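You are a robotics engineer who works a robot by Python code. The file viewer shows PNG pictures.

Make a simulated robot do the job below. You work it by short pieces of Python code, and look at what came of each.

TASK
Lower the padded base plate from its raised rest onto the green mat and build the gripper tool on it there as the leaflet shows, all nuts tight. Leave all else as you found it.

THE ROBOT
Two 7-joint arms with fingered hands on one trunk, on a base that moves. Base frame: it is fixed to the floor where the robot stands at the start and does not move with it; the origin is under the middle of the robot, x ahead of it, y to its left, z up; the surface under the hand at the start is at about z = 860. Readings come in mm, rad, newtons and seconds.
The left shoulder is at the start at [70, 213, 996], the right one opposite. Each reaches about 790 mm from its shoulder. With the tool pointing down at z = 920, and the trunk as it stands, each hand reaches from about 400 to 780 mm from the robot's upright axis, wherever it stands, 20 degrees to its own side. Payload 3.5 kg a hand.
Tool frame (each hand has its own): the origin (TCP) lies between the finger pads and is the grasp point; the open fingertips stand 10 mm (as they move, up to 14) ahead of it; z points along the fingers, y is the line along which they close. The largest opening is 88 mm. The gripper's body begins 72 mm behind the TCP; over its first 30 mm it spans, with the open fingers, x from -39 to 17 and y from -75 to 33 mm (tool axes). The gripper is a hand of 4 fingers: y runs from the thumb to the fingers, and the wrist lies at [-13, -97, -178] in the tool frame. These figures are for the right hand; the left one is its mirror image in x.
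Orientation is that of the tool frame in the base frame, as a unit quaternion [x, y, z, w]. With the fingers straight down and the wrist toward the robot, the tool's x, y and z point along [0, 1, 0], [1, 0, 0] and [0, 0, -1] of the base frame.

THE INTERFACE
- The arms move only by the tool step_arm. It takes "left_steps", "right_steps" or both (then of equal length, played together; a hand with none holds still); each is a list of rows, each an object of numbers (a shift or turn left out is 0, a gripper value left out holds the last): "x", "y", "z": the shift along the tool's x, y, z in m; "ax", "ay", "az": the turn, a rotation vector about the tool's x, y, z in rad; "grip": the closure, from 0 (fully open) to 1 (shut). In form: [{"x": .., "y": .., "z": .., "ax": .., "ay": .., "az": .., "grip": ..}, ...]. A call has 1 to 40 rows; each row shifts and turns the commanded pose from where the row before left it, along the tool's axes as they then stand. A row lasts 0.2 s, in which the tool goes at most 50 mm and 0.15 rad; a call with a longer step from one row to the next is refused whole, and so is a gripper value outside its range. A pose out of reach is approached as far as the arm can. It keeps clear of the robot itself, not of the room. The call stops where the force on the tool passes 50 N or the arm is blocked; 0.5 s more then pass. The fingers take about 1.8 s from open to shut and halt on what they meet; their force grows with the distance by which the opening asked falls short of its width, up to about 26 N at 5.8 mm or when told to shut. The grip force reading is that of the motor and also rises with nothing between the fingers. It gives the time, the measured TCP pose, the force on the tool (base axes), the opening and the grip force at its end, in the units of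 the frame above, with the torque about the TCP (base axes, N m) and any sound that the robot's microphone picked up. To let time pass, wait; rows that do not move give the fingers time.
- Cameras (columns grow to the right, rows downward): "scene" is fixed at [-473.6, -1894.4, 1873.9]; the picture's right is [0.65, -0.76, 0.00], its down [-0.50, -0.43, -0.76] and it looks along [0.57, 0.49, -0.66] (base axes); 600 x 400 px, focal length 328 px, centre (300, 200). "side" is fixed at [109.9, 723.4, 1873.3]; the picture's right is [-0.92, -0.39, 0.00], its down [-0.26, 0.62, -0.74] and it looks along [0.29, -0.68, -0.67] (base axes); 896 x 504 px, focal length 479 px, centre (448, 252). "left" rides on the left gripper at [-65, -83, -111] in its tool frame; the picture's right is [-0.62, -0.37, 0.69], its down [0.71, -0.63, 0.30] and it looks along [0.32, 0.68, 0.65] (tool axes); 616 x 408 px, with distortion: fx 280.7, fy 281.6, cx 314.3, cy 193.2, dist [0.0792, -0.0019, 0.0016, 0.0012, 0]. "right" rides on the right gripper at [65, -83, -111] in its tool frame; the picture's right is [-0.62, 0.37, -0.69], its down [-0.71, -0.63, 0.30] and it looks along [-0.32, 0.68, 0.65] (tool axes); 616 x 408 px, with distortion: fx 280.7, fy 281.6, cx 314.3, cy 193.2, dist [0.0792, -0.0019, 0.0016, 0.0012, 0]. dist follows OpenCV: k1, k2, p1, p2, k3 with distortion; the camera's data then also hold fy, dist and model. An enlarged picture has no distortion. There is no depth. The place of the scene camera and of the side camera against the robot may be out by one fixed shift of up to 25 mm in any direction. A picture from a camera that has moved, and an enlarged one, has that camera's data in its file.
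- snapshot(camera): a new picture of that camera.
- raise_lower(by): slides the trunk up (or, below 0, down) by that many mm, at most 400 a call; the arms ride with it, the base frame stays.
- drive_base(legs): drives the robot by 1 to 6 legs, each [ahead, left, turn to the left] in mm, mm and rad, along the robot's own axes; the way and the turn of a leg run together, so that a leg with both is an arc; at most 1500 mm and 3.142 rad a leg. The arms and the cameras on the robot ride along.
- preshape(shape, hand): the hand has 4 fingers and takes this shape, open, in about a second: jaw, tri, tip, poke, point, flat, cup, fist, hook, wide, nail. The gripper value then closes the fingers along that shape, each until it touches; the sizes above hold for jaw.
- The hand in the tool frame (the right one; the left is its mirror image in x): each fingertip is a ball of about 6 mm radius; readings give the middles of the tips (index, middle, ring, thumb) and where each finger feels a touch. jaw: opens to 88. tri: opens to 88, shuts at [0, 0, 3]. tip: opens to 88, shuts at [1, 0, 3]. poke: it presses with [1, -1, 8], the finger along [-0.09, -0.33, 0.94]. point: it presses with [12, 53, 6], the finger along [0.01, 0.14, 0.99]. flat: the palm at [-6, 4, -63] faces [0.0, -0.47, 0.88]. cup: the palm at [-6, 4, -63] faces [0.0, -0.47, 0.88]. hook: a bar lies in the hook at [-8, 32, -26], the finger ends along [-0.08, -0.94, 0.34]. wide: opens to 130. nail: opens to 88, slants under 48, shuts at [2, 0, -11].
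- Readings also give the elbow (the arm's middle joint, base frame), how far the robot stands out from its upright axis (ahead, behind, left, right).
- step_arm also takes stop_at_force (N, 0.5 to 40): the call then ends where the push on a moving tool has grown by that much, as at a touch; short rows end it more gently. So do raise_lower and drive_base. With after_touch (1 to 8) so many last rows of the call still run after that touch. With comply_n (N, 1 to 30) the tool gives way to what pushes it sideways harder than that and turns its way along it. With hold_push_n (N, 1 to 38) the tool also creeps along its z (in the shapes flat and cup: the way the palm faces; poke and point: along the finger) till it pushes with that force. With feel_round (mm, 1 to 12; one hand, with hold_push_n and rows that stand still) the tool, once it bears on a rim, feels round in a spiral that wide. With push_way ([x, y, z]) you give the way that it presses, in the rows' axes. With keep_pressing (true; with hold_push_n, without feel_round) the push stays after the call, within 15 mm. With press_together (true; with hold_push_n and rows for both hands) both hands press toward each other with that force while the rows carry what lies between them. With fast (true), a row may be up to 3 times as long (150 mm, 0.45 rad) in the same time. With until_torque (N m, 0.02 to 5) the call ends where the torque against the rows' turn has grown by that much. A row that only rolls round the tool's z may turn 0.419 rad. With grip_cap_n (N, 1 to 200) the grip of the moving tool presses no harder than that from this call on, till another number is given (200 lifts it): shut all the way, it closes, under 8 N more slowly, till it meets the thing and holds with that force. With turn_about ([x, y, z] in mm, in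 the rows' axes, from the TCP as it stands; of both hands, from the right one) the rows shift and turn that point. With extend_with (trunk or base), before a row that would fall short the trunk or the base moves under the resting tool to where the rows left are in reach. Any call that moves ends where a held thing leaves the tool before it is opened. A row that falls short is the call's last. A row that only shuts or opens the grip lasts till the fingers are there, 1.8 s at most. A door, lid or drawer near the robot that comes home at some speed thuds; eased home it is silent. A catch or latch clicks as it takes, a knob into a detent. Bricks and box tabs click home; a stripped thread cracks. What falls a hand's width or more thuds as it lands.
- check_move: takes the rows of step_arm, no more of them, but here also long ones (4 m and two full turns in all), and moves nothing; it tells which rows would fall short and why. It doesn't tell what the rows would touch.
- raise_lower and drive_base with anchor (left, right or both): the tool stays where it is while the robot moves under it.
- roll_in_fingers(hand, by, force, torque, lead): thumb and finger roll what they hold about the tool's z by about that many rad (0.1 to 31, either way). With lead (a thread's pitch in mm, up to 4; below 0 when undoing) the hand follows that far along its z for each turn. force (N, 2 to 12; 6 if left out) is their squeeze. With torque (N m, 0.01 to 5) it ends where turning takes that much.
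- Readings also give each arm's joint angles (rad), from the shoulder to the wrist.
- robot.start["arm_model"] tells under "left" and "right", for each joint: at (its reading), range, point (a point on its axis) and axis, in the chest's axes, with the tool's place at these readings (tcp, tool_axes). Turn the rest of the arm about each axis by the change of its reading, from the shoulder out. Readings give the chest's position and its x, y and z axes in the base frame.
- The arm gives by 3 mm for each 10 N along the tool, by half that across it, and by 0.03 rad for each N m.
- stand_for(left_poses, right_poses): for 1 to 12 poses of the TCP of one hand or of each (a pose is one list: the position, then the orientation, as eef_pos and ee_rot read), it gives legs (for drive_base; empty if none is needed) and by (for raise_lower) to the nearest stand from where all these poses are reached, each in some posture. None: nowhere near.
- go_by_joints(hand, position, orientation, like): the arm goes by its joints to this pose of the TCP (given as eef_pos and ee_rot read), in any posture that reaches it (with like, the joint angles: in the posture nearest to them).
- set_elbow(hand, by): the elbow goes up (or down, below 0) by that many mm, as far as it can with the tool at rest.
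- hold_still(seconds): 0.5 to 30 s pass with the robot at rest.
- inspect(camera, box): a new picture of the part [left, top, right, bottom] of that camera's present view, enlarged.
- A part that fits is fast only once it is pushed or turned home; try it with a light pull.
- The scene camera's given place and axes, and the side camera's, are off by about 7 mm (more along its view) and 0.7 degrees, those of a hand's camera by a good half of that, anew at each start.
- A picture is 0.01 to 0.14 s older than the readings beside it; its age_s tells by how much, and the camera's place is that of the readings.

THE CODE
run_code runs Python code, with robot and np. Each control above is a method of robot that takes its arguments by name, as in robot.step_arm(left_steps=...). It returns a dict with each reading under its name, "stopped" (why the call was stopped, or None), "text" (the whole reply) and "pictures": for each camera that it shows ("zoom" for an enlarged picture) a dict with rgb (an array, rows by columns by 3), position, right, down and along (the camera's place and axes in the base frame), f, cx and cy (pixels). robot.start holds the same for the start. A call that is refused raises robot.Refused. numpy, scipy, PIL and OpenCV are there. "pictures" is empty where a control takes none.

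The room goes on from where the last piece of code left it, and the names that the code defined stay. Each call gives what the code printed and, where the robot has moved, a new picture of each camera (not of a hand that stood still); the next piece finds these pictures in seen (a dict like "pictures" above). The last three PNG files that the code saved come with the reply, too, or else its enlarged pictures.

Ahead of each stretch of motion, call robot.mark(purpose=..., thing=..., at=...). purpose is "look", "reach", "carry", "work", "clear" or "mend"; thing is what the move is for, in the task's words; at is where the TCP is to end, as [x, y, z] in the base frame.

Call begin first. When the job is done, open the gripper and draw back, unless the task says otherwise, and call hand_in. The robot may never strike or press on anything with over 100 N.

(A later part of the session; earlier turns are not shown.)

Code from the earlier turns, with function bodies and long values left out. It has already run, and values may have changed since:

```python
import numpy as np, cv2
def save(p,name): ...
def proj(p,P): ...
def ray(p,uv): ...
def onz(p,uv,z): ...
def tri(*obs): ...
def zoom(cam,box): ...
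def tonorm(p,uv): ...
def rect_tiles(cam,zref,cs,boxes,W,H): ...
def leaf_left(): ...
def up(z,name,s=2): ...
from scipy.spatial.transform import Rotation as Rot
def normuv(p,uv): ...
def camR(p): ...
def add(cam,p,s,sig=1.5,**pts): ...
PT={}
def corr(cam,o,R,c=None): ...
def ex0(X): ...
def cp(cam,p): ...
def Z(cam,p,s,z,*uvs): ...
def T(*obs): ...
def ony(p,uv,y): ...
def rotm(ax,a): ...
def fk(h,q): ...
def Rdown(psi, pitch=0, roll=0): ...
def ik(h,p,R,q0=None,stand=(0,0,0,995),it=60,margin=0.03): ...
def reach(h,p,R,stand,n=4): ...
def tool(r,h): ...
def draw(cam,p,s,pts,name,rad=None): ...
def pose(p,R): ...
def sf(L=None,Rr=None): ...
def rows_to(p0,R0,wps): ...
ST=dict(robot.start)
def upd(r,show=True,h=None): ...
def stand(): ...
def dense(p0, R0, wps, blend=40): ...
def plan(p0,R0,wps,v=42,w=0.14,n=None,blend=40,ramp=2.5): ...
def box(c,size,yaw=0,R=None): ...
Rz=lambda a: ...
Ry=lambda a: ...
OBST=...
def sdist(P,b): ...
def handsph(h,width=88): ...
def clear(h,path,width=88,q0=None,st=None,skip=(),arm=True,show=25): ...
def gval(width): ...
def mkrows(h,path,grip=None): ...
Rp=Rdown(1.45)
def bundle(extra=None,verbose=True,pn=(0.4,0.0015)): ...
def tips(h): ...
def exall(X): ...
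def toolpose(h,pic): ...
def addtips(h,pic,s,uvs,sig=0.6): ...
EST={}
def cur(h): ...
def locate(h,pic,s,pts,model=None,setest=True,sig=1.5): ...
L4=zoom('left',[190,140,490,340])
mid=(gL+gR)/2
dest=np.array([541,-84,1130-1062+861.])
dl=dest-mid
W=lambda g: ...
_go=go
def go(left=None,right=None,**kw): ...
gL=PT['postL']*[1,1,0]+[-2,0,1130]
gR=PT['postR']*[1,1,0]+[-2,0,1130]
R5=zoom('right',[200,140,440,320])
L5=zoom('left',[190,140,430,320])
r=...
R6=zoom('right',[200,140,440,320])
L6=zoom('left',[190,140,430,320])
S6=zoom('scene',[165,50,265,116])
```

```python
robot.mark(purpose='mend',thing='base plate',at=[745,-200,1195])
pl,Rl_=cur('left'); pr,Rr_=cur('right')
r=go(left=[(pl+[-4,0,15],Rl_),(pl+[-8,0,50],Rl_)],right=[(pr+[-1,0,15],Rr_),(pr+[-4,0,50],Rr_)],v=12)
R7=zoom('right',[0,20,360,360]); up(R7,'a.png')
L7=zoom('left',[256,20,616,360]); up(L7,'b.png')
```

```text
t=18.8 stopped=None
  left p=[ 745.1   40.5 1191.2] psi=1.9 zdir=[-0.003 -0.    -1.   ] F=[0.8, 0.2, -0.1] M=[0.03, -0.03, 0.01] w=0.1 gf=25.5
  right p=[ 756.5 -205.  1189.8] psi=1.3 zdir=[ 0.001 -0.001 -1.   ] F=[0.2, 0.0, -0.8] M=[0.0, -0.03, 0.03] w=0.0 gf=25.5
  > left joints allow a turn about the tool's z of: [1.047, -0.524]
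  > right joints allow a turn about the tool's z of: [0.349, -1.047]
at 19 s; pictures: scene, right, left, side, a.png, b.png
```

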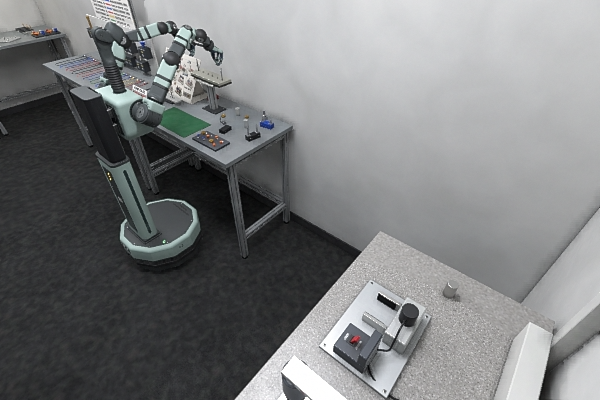

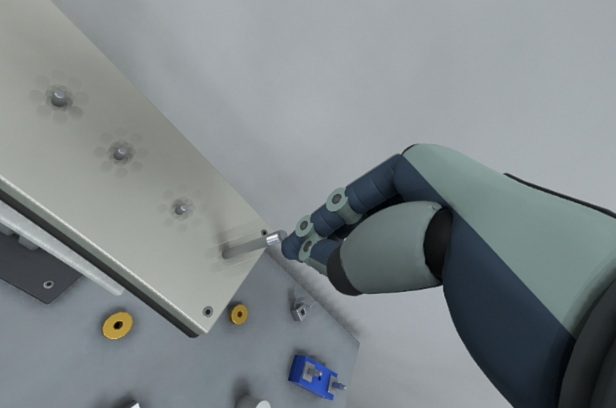

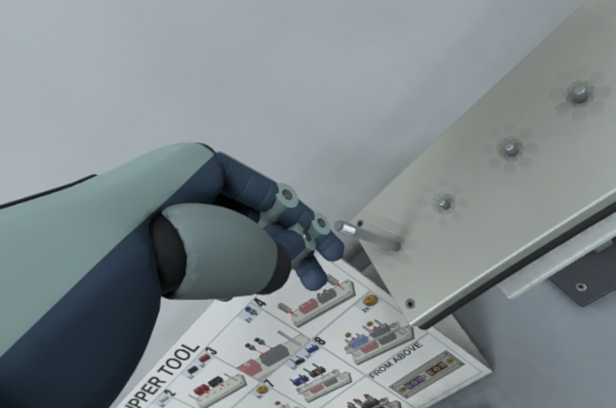

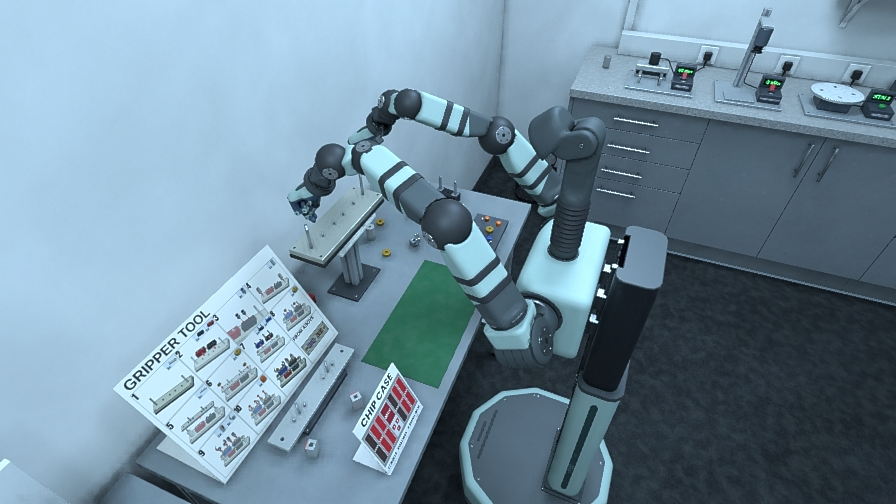

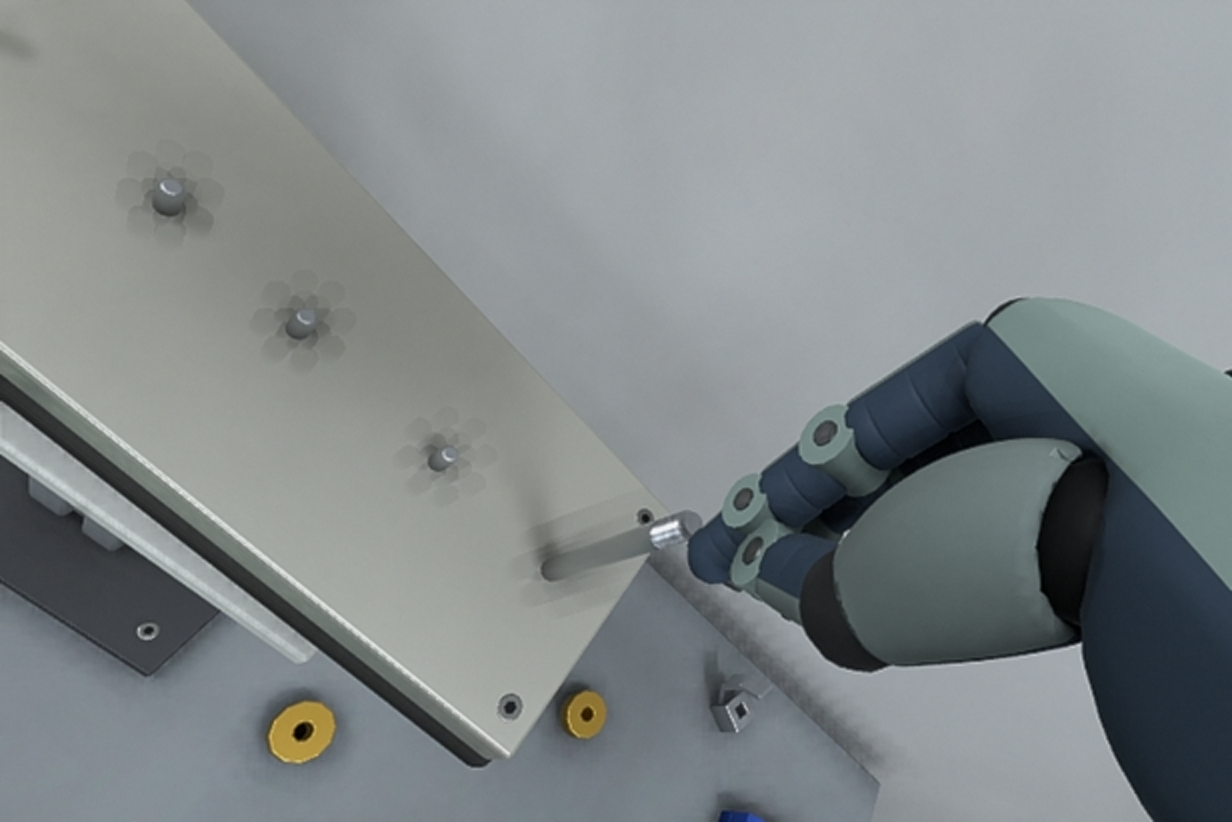

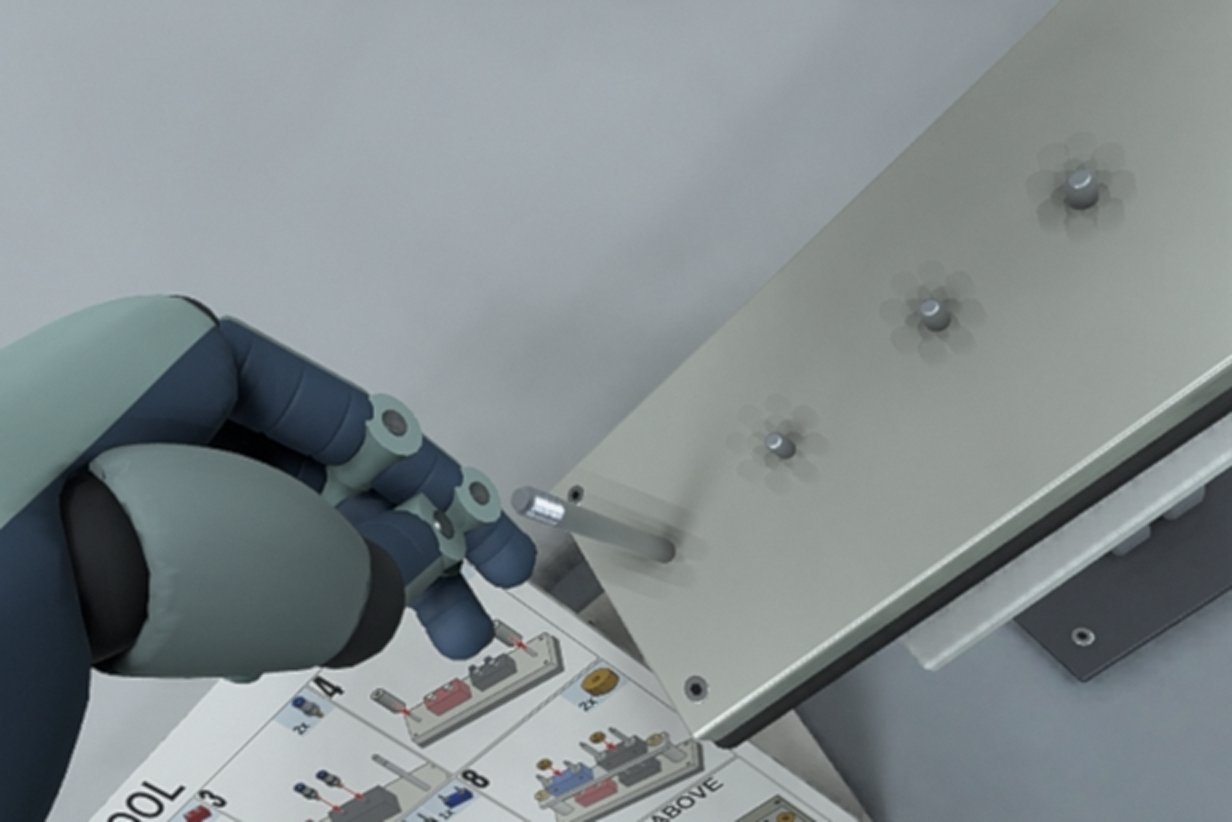

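```python
q=cp('left',L7); a=[onz(q,np.array(uv)/2,z) for uv,z in (((523,500),1162.1),((773,440),1097.8),((931,307),1097.8),((1080,179),1097.8))]
q=cp('right',R7); b=[onz(q,np.array(uv)/2,z) for uv,z in (((170,186),1097.8),((305,316),1097.8),((449,453),1097.8),((691,526),1162.1))]
print(np.round(a,1),np.round(b,1)); print('platform',Z('left',L7,2,1062,(903,637)),Z('right',R7,2,1062,(316,653)))
pc=(a[0]+b[3])/2; d=a[0]-b[3]; yaw=np.degrees(np.arctan2(-d[0],d[1])); print(pc,yaw)
robot.mark(purpose='reach',thing='base plate',at=[float(pc[0]),float(pc[1]),1085])
upd(robot.preshape(shape='wide',hand='right'),False); print(ST['right_fingertips'],ST['right_grip_width'])
Rp=Rdown(yaw)
WL=[(np.array([690,130,1200.]),Rdown(0)),(np.array([600,190,1150.]),Rdown(0))]
WR=[(np.array([pc[0],pc[1]-20,1195]),Rp),(np.array([pc[0],pc[1],1120]),Rp)]
pa=go(left=WL,right=WR,dry=True,v=30)
clear('left',pa['left']); clear('right',pa['right'],130)
```

```text
[[ 772.2   39.1 1162.1]
 [ 772.9   -9.2 1097.8]
 [ 772.1  -61.4 1097.8]
 [ 771.9 -103.1 1097.8]] [[ 772.6  -61.4 1097.8]
 [ 772.2 -103.4 1097.8]
 [ 772.1 -155.1 1097.8]
 [ 770.5 -204.  1162.1]]
platform [[ 720.8    5.4 1062. ]] [[ 719.6 -172.7 1062. ]]
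[ 771.35301389  -82.44080706 1162.1       ] -0.3941037396591422
[[6.0, 66.3, -9.0], [-8.6, 65.6, -6.7], [-24.4, 67.4, -11.8], [-0.2, -65.4, -9.8]] 122.7
10 rows; ["right hand would fall short: row 5, 6 (row 5: the arm would meet the robot's body; short by 6.0 mm and 0.0 rad; the last pose is in reach with the trunk moved by 50.0 mm; with extend_with the robot looks for a place from which the rows are in reach)"]
left ikerr 0.2 {}
right ikerr 0.3 {}
at 20 s; pictures: scene, right, side
```

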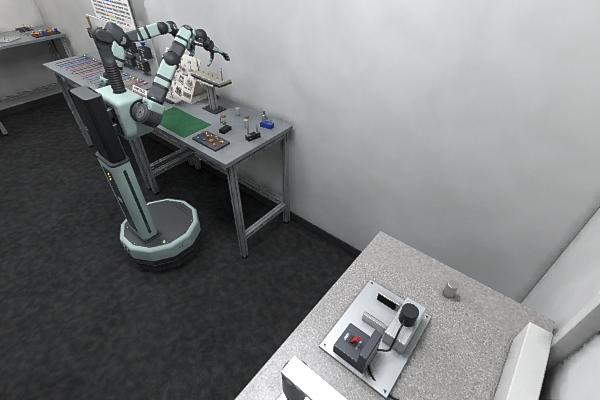

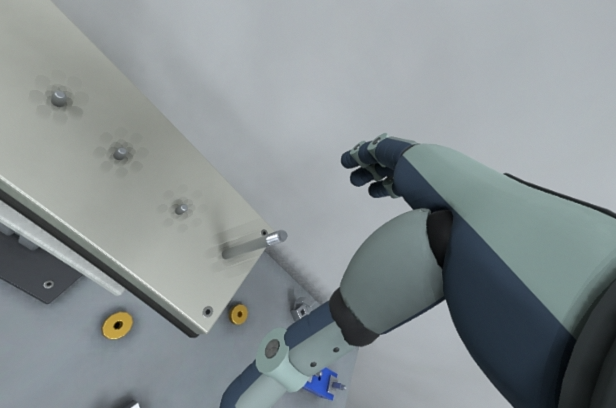

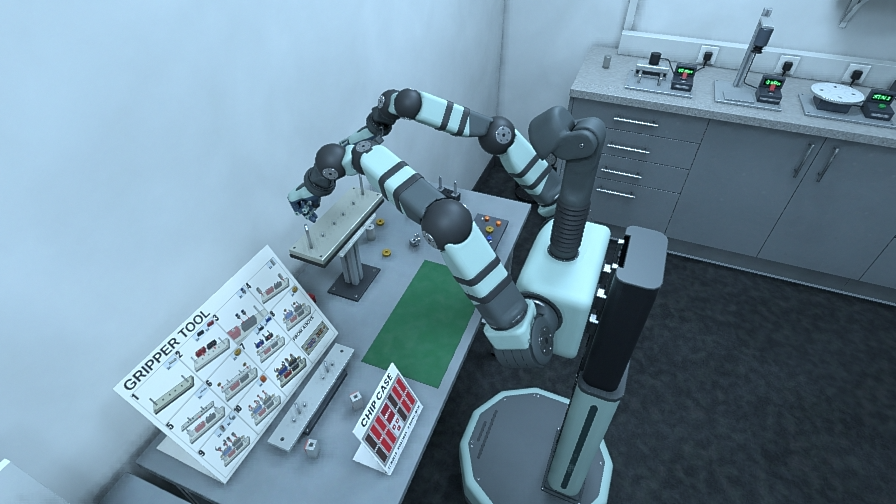

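```python
pc=np.array([772.0,-82.3,1089.0]); Rp=Rdown(-0.4)
gp=np.array([pc[0],pc[1],1080.5])
WR=[(np.array([766,-130,1150.]),Rp),(gp+[0,0,35],Rp)]
pa=go(left=WL,right=WR,dry=True,v=30)
Rm_=Rdown(0.5)
dest=np.array([541,-84,1080.5-201])
pa2=go(left=WL,right=WR+[(gp,Rp,1),(gp+[0,0,25],Rp,20),(gp+[-140,0,25],Rp,50),(dest+[0,0,50],Rm_),(dest,Rm_)],dry=True,v=25)
```

```text
10 rows; ["right hand would fall short: row 10 (row 10: the arm would meet the robot's body; short by 4.0 mm and 0.0 rad; the last pose is in reach with the trunk moved by 50.0 mm; with extend_with the robot looks for a place from which the rows are in reach)"]
25 rows; ['every row is in reach']
at 20 s; pictures: scene, side
```

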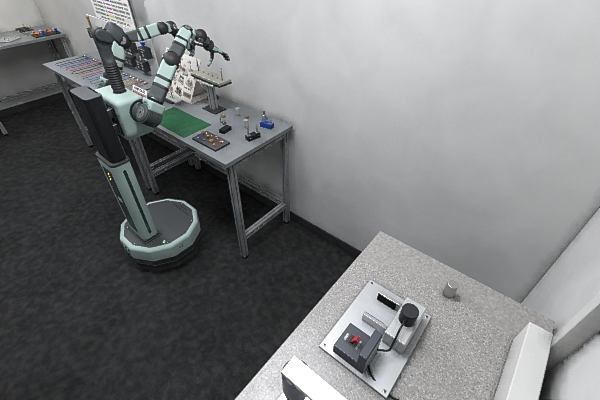

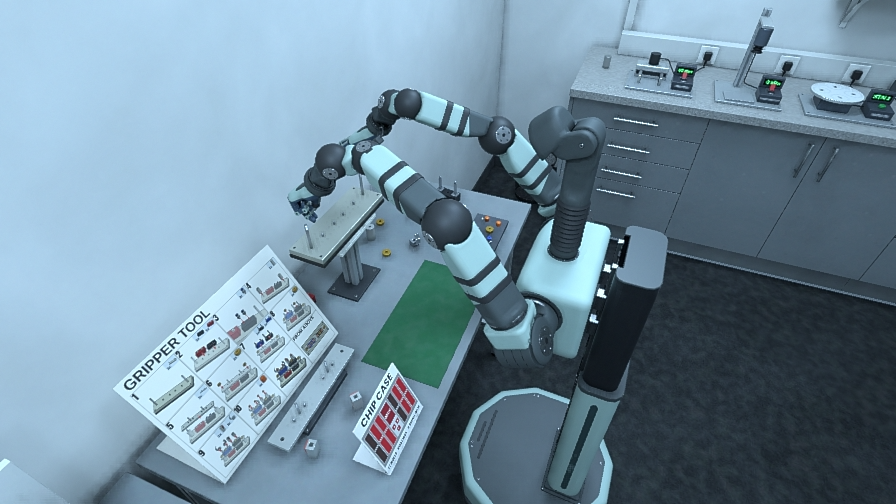

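```python
upd(robot.raise_lower(by=50,anchor='both'))
EST.clear()
r=go(left=WL,right=WR,v=30,gl=0.0)
print(ST['right_joint angles'],ST['right_elbow'],ST['left_joint angles'],ST['left_elbow'])
R8=zoom('right',[0,0,616,408]); up(R8,'a.png')
```

```text
t=21.3 stopped=None
  left p=[ 746.1   40.5 1190.2] psi=1.8 zdir=[-0.001 -0.001 -1.   ] F=[0.9, 0.4, 0.0] M=[0.0, -0.01, 0.01] w=0.1 gf=25.4
  right p=[ 756.7 -204.9 1189.3] psi=1.3 zdir=[ 0.  0. -1.] F=[-0.3, -0.3, 0.4] M=[0.0, 0.0, 0.01] w=129.9 gf=0.0
t=24.5 stopped=None
  left p=[ 599.5  188.5 1149.5] psi=0.1 zdir=[-0.003 -0.    -1.   ] F=[0.3, -0.1, 0.2] M=[0.0, 0.02, 0.04] w=83.3 gf=0.1
  right p=[ 770.2  -82.3 1113.8] psi=-0.2 zdir=[-0.006 -0.003 -1.   ] F=[0.3, -0.3, -1.1] M=[0.04, 0.02, -0.02] w=129.9 gf=0.1
  > left joints allow a turn about the tool's z of: [4.014, -1.92]
  > right joints allow a turn about the tool's z of: [0.0, -1.396]
[2.224, -0.208, 0.955, 0.794, 1.11, -0.422, -0.469] [442.8, -231.1, 1304.3] [2.971, 0.846, 0.656, 1.991, 1.107, -0.309, -0.574] [266.9, 322.6, 1346.3]
at 25 s; pictures: scene, right, left, side, a.png
```

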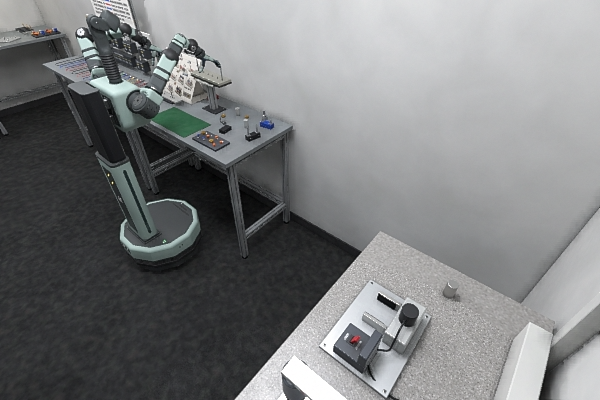

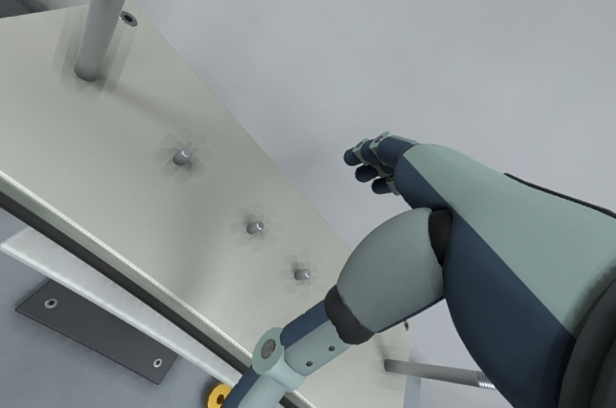

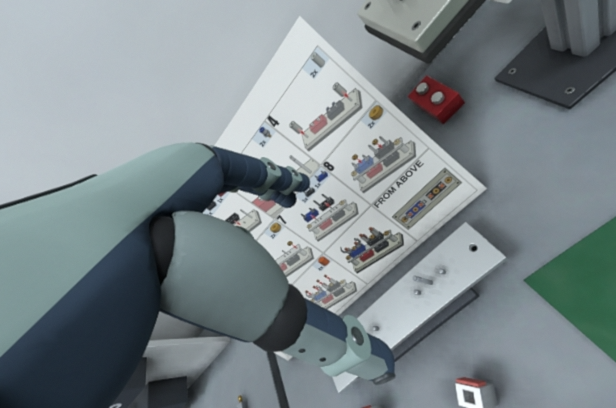

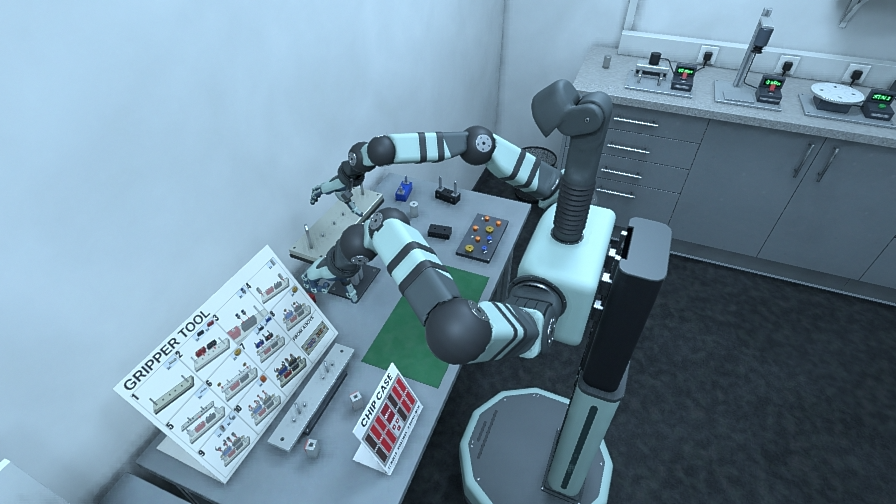

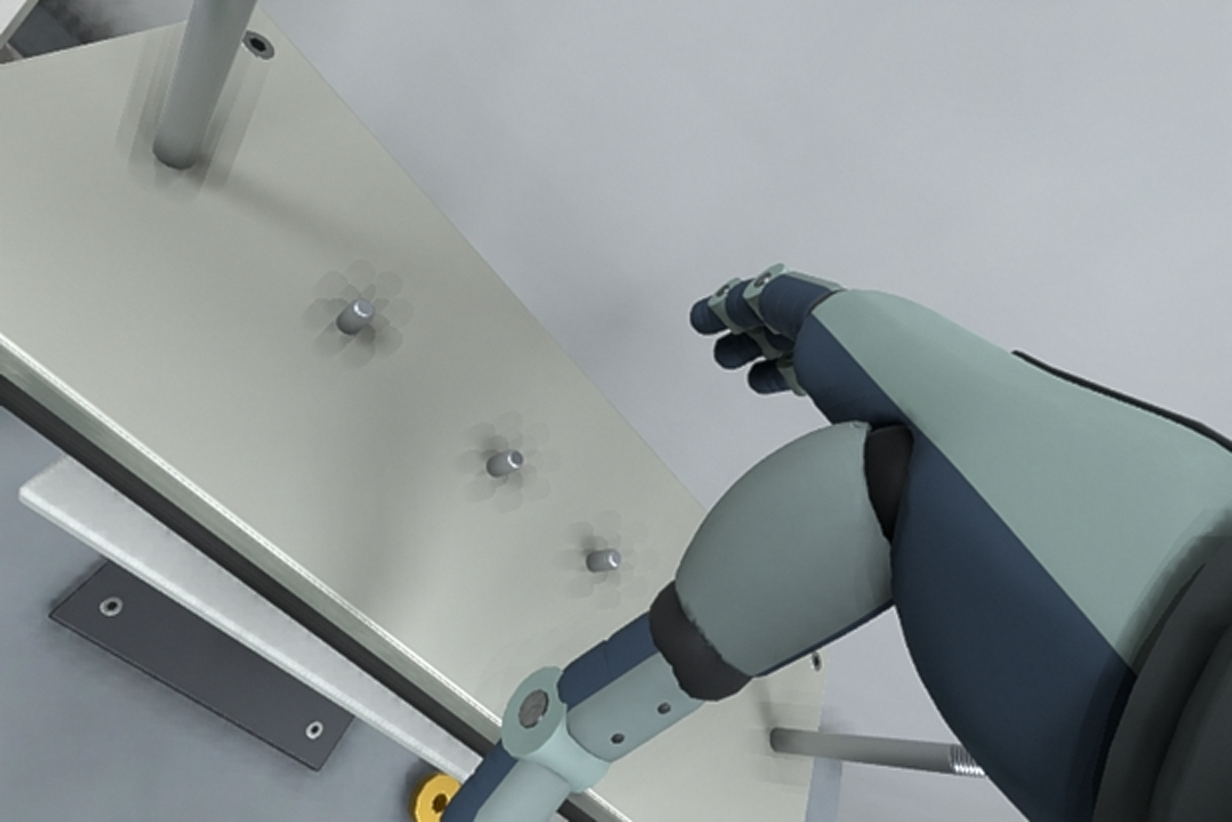

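```python
PL={'d1':(0,73,8.7),'d2':(0,21,8.7),'d3':(0,-21,8.7),'d4':(0,-73,8.7),'p_BL':(39.2,138.3,0),'p_BR':(39.2,-138.3,0),'p_FL':(-39.2,138.3,0),'p_FR':(-39.2,-138.3,0),'postL':(0,121.8,73.2),'postR':(0,-121.8,73.2)}
def platemodel(c,yaw): return {k:np.array(c)+Rz(yaw)@np.array(v) for k,v in PL.items()}
M=platemodel(pc,-0.4); M.update(f_FL=PT['f_FL'],f_FR=PT['f_FR'])
q=locate('right',R8,2,dict(d1=(364,309),d2=(515,458),d3=(614,558),p_BL=(258,44),p_BR=(816,661)),M)
print(proj(q,[M['f_FL'],M['f_FR']])*2)
r=go(right=[(gp,Rp)],v=16,gr=1-112/130)
print(ST['right_fingertips'])
```

```text
right shift [-0.3  1.   1. ] [-0.02 -0.02 -0.04] res 0.7 tool [ 769.9  -81.1 1116.5] reading [770.2, -82.3, 1113.8]
[[113.68348604 602.3301666 ]
 [315.756516   726.27260846]]
t=26.0 stopped=None
  right p=[ 772.8  -85.  1078.6] psi=-0.7 zdir=[-0.001 -0.001 -1.   ] F=[0.5, -0.1, 0.0] M=[0.01, 0.02, -0.02] w=110.6 gf=0.0
  > right joints allow a turn about the tool's z of: [0.175, -1.396]
[[5.4, 59.7, -3.7], [-9.6, 60.7, -2.6], [-23.8, 62.6, -7.5], [-0.1, -59.6, -5.0]]
at 26 s; pictures: scene, right, side
```

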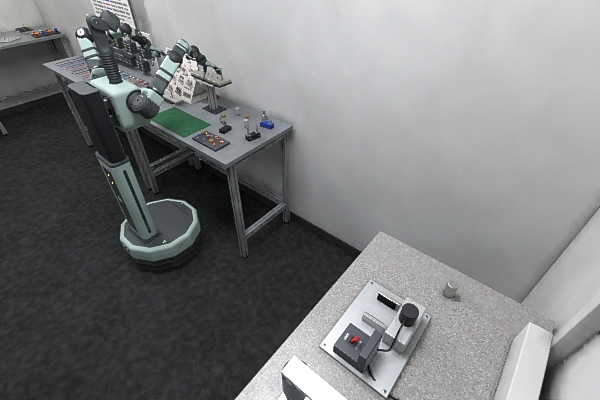

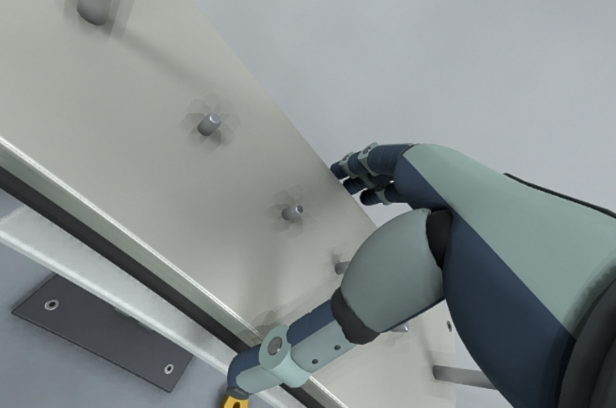

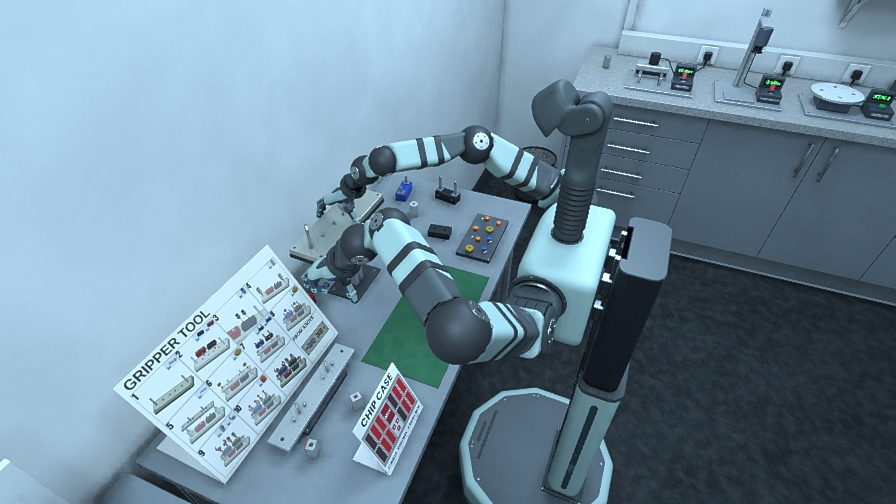

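```python
def grip(h,g,**kw):
    r=upd(robot.step_arm(**{h+'_steps':[dict(grip=float(g))]},**kw),True,h); print('  tips',ST[h+'_fingertips']); return r
r=grip('right',1)
S6=zoom('scene',[165,50,265,116]); up(S6,'c.png')
```

```text
t=27.1 stopped=None
  right p=[ 773.4  -84.1 1078.7] psi=-0.6 zdir=[ 0.001 -0.001 -1.   ] F=[0.8, -0.4, 0.9] M=[-0.01, 0.05, 0.05] w=100.1 gf=26.4
  > left_mean force: [-0.21, 0.12, -0.14]
  > right_mean force: [0.85, 0.08, 0.43]
  > right_touch: [[5.5, 48.2, -8.4], [-9.0, 47.5, 1.6], [-22.2, 48.5, -4.3], [0.6, -52.3, -9.1]]
  > right joints allow a turn about the tool's z of: [0.175, -1.396]
  tips [[4.7, 52.3, -0.4], [-9.0, 52.1, 1.1], [-23.2, 52.9, -1.2], [-0.2, -56.8, -3.4]]
at 27 s; pictures: scene, right, side, c.png
```

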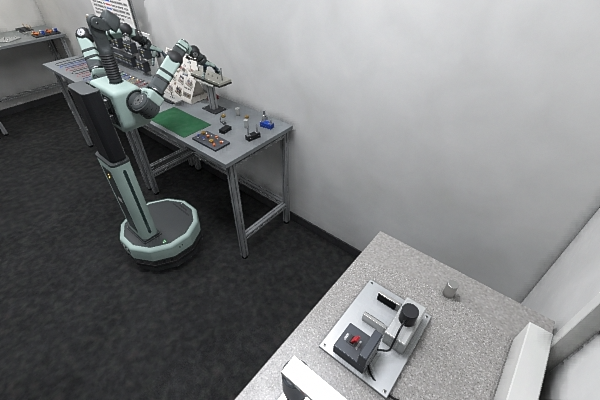

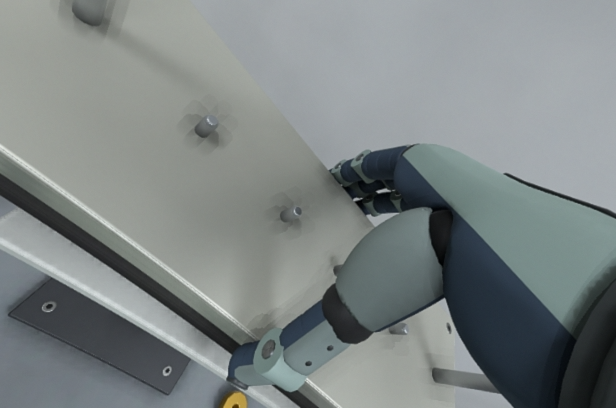

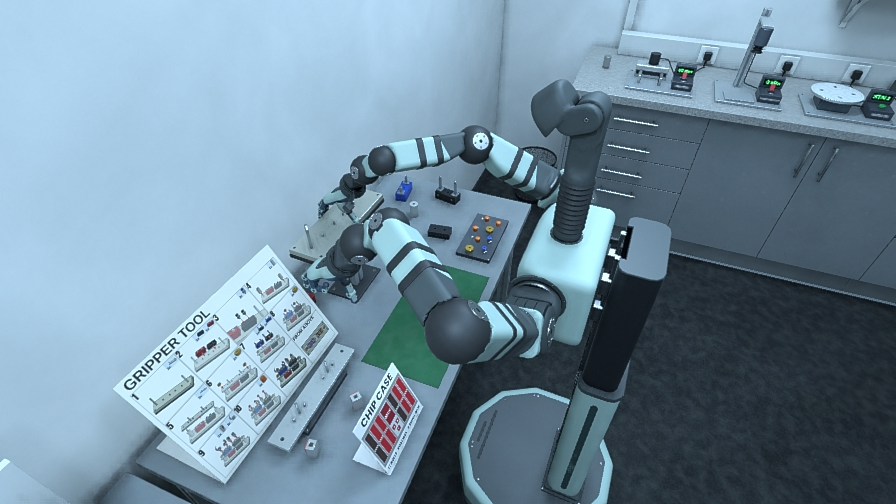

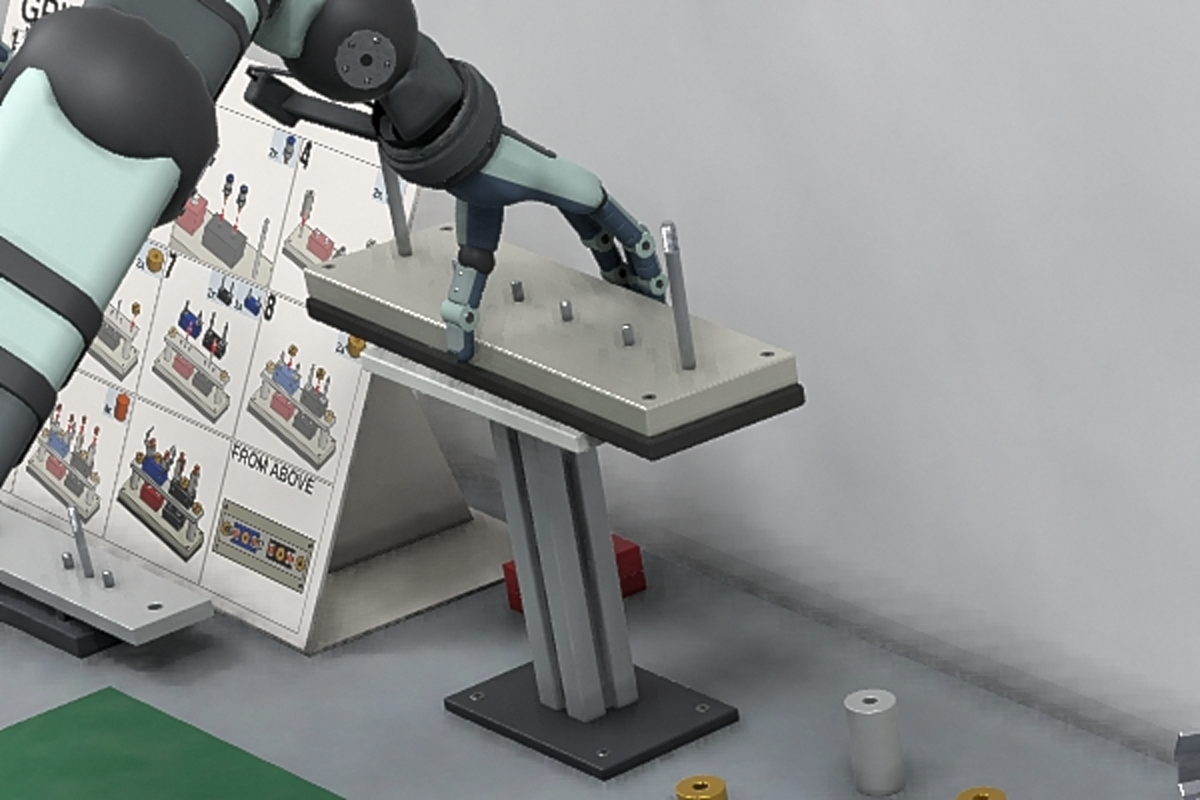

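```python
robot.mark(purpose='carry',thing='base plate',at=[541,-84,880])
def rel(h,rows,**kw):
    p,R=cur(h)
    r=upd(robot.step_arm(**{h+'_steps':rows},**kw),True,h)
    if r['stopped'] or 'hold_push_n' in kw or 'comply_n' in kw: EST.pop(h,None)
    else:
        for w in rows:
            p=p+R@np.array([w.get(k,0) for k in 'xyz'])*1000; R=R@Rot.from_rotvec([w.get('a'+k,0) for k in 'xyz']).as_matrix()
        EST[h]=(p,R)
    return r
r=rel('right',[dict(z=-.003),dict(z=-.004),dict(z=-.005),{},{},{}]); print(ST['right_fingertips'])
S6=zoom('scene',[165,50,265,116]); up(S6,'c.png')
```

```text
t=28.8 stopped=None
  right p=[ 775.2  -84.4 1094.4] psi=-0.6 zdir=[ 0.01  -0.001 -1.   ] F=[0.2, -0.7, 4.6] M=[0.02, -0.05, -0.01] w=20.3 gf=26.2
  > left_mean force: [0.21, -0.14, -0.06]
  > right_mean force: [0.84, -0.18, 2.6]
  > right_touch: [-, -, [-25.8, 44.5, 7.7], -]
  > right joints allow a turn about the tool's z of: [0.175, -1.396]
[[5.8, 7.7, -0.1], [-9.2, 8.7, 0.5], [-23.4, 41.5, 1.5], [1.6, 3.3, -4.4]]
at 29 s; pictures: scene, right, side, c.png
```

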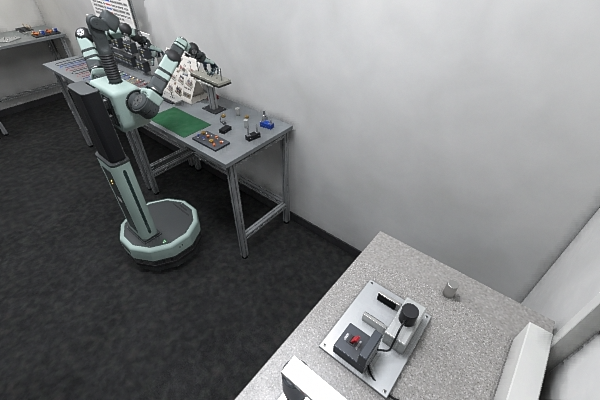

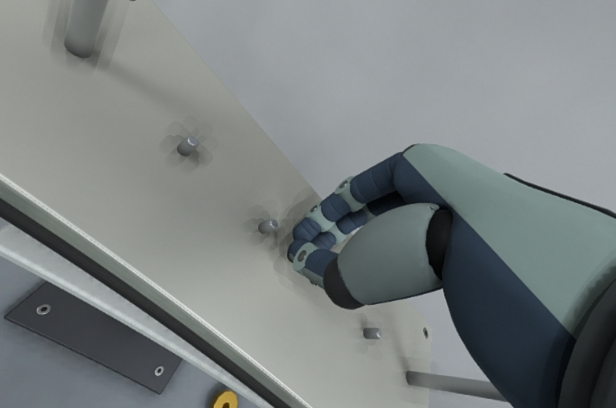

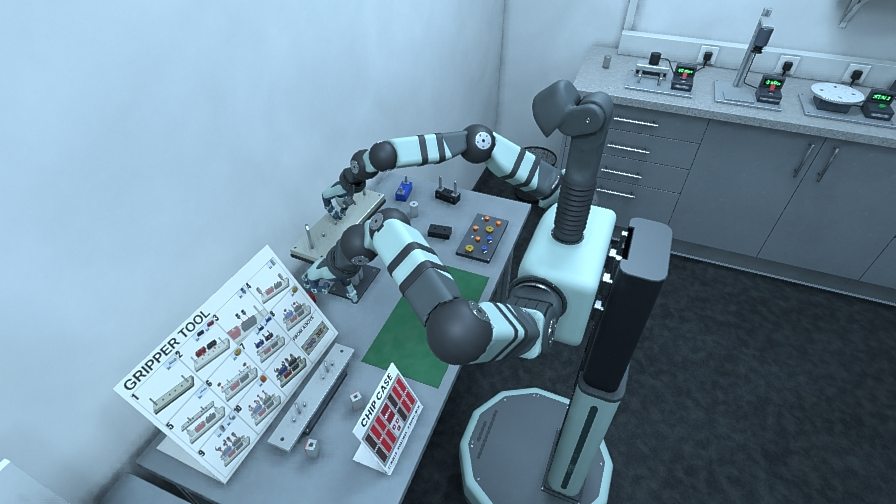

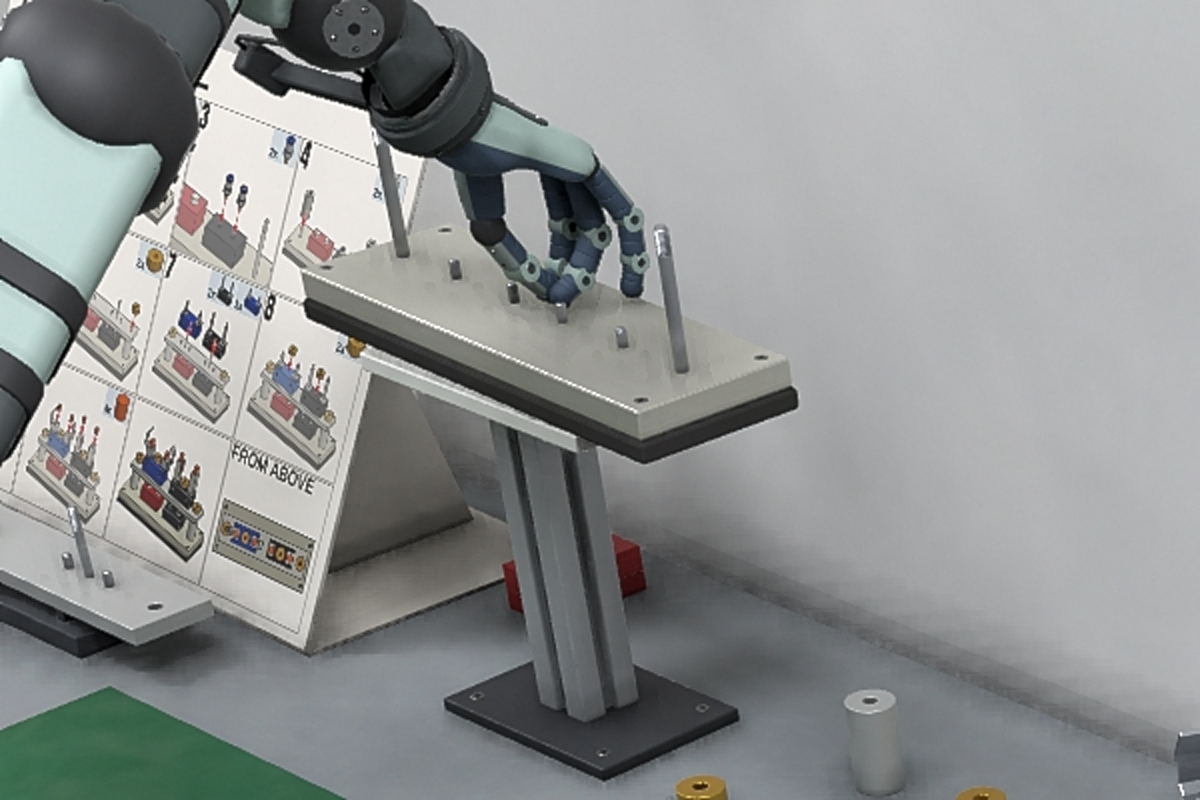

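```python
R9=zoom('right',[0,0,616,408]); up(R9,'a.png')
print(Z('scene',S6,2,1162.1,(661,229)),Z('scene',S6,2,1089,(325,267),(445,229),(641,400),(761,357)))
OBST['topplate']=box((639,286,885),(54,277,50),1.5); OBST['g1']=box((540,265,883),(26,26,45)); OBST['g2']=box((567,398,883),(26,26,45))
OBST['tray']=box((476,-410,878),(120,205,34),0)
for k in('platform','column','foot','leaflet','leafback','card','cardback'):
    c,hs,R=OBST[k]; OBST[k]=(c+[4,0,0],hs,R)
qL=np.array(ST['left_joint angles'])
for bx in (141,40):
  for roll in (50,60):
    for ps in (-20,0,15,30,45):
        st=(bx-3,-99,0,1146); R=Rdown(ps,0,-roll)
        p0,R0=cur('left'); p0=p0+[bx-141,0,0]
        path=plan(p0,R0,[((769,40,1137),R,1),((769,40,1165),R),((630,38,1165),R),((541,38,990),R),((541,38,936),R)],v=30)
        print(bx,roll,ps,end=' '); q=clear('left',path,20,st=st,show=35); print('      ',q.round(2))
```

```text
[[ 764.9 -207.7 1162.1]] [[ 732.7   56.2 1089. ]
 [ 812.1   55.9 1089. ]
 [ 727.2 -221.  1089. ]
 [ 805.8 -221.5 1089. ]]
141 50 -20 left ikerr 0.2 {'card': (9, 'wrist', 22), 'cardback': (9, 'wrist', 22)}
       [ 1.98  1.31  0.79  2.2   0.21 -0.2  -0.75]
141 50 0 left ikerr 0.3 {'card': (12, 'wrist', 22), 'cardback': (13, 'wrist', 22)}
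       [ 2.07  1.39  0.64  2.41  0.13  0.26 -0.62]
141 50 15 left ikerr 29.6 {}
       [ 0.3   1.32  2.54  2.48  0.43  0.58 -0.57]
141 50 30 left ikerr 57.2 {}
       [ 0.27  1.12  2.54  2.48  0.45  0.94 -0.55]
141 50 45 left ikerr 67.7 {}
       [ 2.06 -0.37  0.4   2.48  1.44  1.04  2.62]
141 60 -20 left ikerr 0.2 {'leaflet': (31, 'finger', 8), 'leafback': (29, 'finger', 8), 'card': (-6, 'wrist', 23), 'cardback': (-5, 'wrist', 23)}
       [ 1.82  1.32  0.84  2.12  0.07 -0.34 -0.72]
141 60 0 left ikerr 0.0 {'card': (-11, 'wrist', 22), 'cardback': (-11, 'wrist', 22)}
       [ 1.95  1.42  0.61  2.35 -0.08  0.11 -0.68]
141 60 15 left ikerr 23.3 {'card': (31, 'j7', 23), 'cardback': (32, 'j7', 23)}
       [ 0.65  1.46  1.87  2.48 -0.11  0.47 -0.75]
141 60 30 left ikerr 55.7 {}
       [ 1.76  0.75  0.09  2.48 -1.44  0.76 -0.99]
141 60 45 left ikerr 72.3 {}
       [ 2.06 -0.37  0.29  2.48  1.44  1.2   2.77]
40 50 -20 left ikerr 105.5 {'card': (-27, 'forearm', 25), 'cardback': (-26, 'forearm', 25)}
       [ 1.25  0.36  0.63  0.06 -1.44 -1.03  0.73]
40 50 0 left ikerr 0.3 {'card': (12, 'wrist', 25), 'cardback': (13, 'wrist', 25)}
       [ 1.85  1.13  0.91  2.05  0.12  0.1  -0.5 ]
40 50 15 left ikerr 0.2 {}
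       [ 1.92  1.09  0.8   2.2   0.08  0.48 -0.32]
40 50 30 left ikerr 0.1 {}
       [ 1.95  0.97  0.77  2.3   0.18  0.86 -0.01]
40 50 45 left ikerr 0.3 {}
       [2.06 0.48 0.76 2.32 1.   1.05 1.25]
40 60 -20 left ikerr 94.8 {'leafback': (34, 'finger', 10), 'card': (-31, 'forearm', 23), 'cardback': (-42, 'forearm', 25), 'topplate': (23, 'forearm', 25), 'g1': (-8, 'forearm', 25)}
       [ 1.15  0.35  0.99  0.06 -1.44 -1.24  0.72]
40 60 0 left ikerr 0.3 {'card': (-11, 'wrist', 25), 'cardback': (-11, 'wrist', 25)}
       [ 1.72  1.16  0.93  2.   -0.06 -0.01 -0.5 ]
40 60 15 left ikerr 0.2 {'card': (31, 'j7', 25), 'cardback': (32, 'j7', 25)}
       [ 1.78  1.15  0.8   2.17 -0.18  0.39 -0.43]
40 60 30 left ikerr 0.2 {}
       [ 1.76  1.06  0.76  2.28 -0.32  0.81 -0.39]
40 60 45 left ikerr 0.3 {}
       [2.16 0.38 0.36 2.34 0.17 1.26 0.86]
at 29 s; pictures: a.png
```

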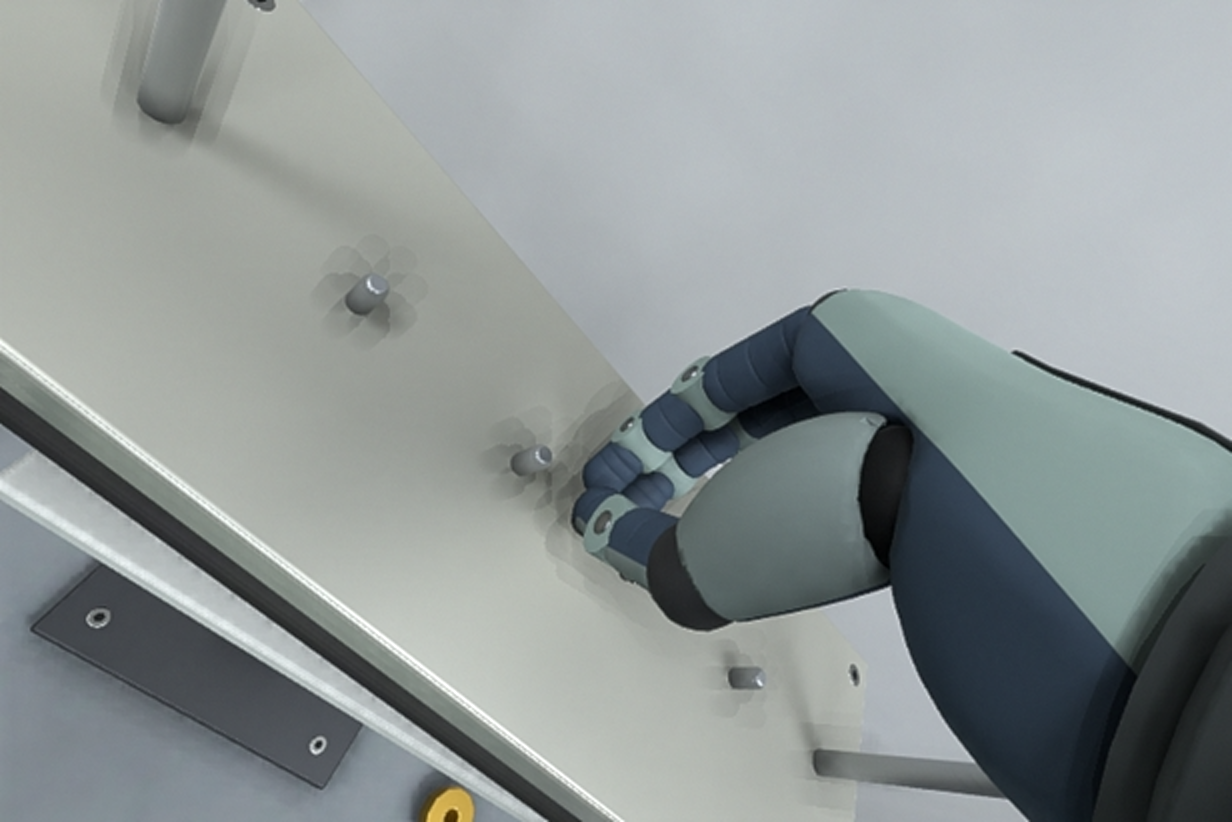

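```python
robot.mark(purpose='mend',thing='base plate',at=[765,-206,1137])
EST.pop('right',None)
p,R=cur('right')
r=go(right=[(p+[-5,-5,50],R),(np.array([760,-160,1205.]),Rdown(-5,0,20))],v=35)
upd(robot.preshape(shape='tri',hand='right'),False)
upd(robot.drive_base(legs=[[-100,0,0]])); EST.clear()
pL=np.array([769.8,39.0,1137]); pR=np.array([764.7,-204.6,1137])
RL=Rdown(20,0,-58); RR=Rdown(-20,0,58)
def tcp_for(post,R,off=(0,2,2.5)): return post-R@np.array(off)
gL=tcp_for(pL,RL); gR=tcp_for(pR,RR)
dl=np.array([541,-84,1137-201])-(pL+pR)/2
W=lambda g,R:[(g-R[:,2]*45,R),(g,R,1),(g+[0,0,25],R,20),(g+[-150,0,25],R,50),(g+dl+[0,0,50],R),(g+dl,R)]
pa=go(left=W(gL,RL),right=W(gR,RR),dry=True,v=30)
clear('left',pa['left'],40); clear('right',pa['right'],40)
```

```text
t=30.3 stopped=stopped in row 3 (right hand): the held thing left the tool; the commanded pose is now the measured one
  right p=[ 771.6  -86.6 1112.2] psi=-0.7 zdir=[ 0.009  0.006 -1.   ] F=[-0.9, 0.4, -0.6] M=[0.0, -0.01, 0.04] w=0.0 gf=25.5
  > right joints allow a turn about the tool's z of: [0.175, -1.396]
  > stopped in row 3 (right hand): the held thing left the tool; the commanded pose is now the measured one
  est reset [ 11.6  73.4 -92.8]
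t=33.0 stopped=None
  left p=[ 497.4  190.4 1149.5] psi=0.2 zdir=[-0.001 -0.001 -1.   ] F=[-0.3, -0.6, 0.0] M=[0.0, 0.02, 0.01] w=83.3 gf=0.0
  right p=[ 667.8  -85.4 1112.1] psi=-0.5 zdir=[ 0.01  -0.001 -1.   ] F=[0.1, 0.0, 0.3] M=[-0.03, 0.0, 0.01] w=82.5 gf=0.1
27 rows; ['every row is in reach']
left ikerr 0.2 {}
right ikerr 0.3 {}
at 33 s; pictures: scene, right, left, side
```

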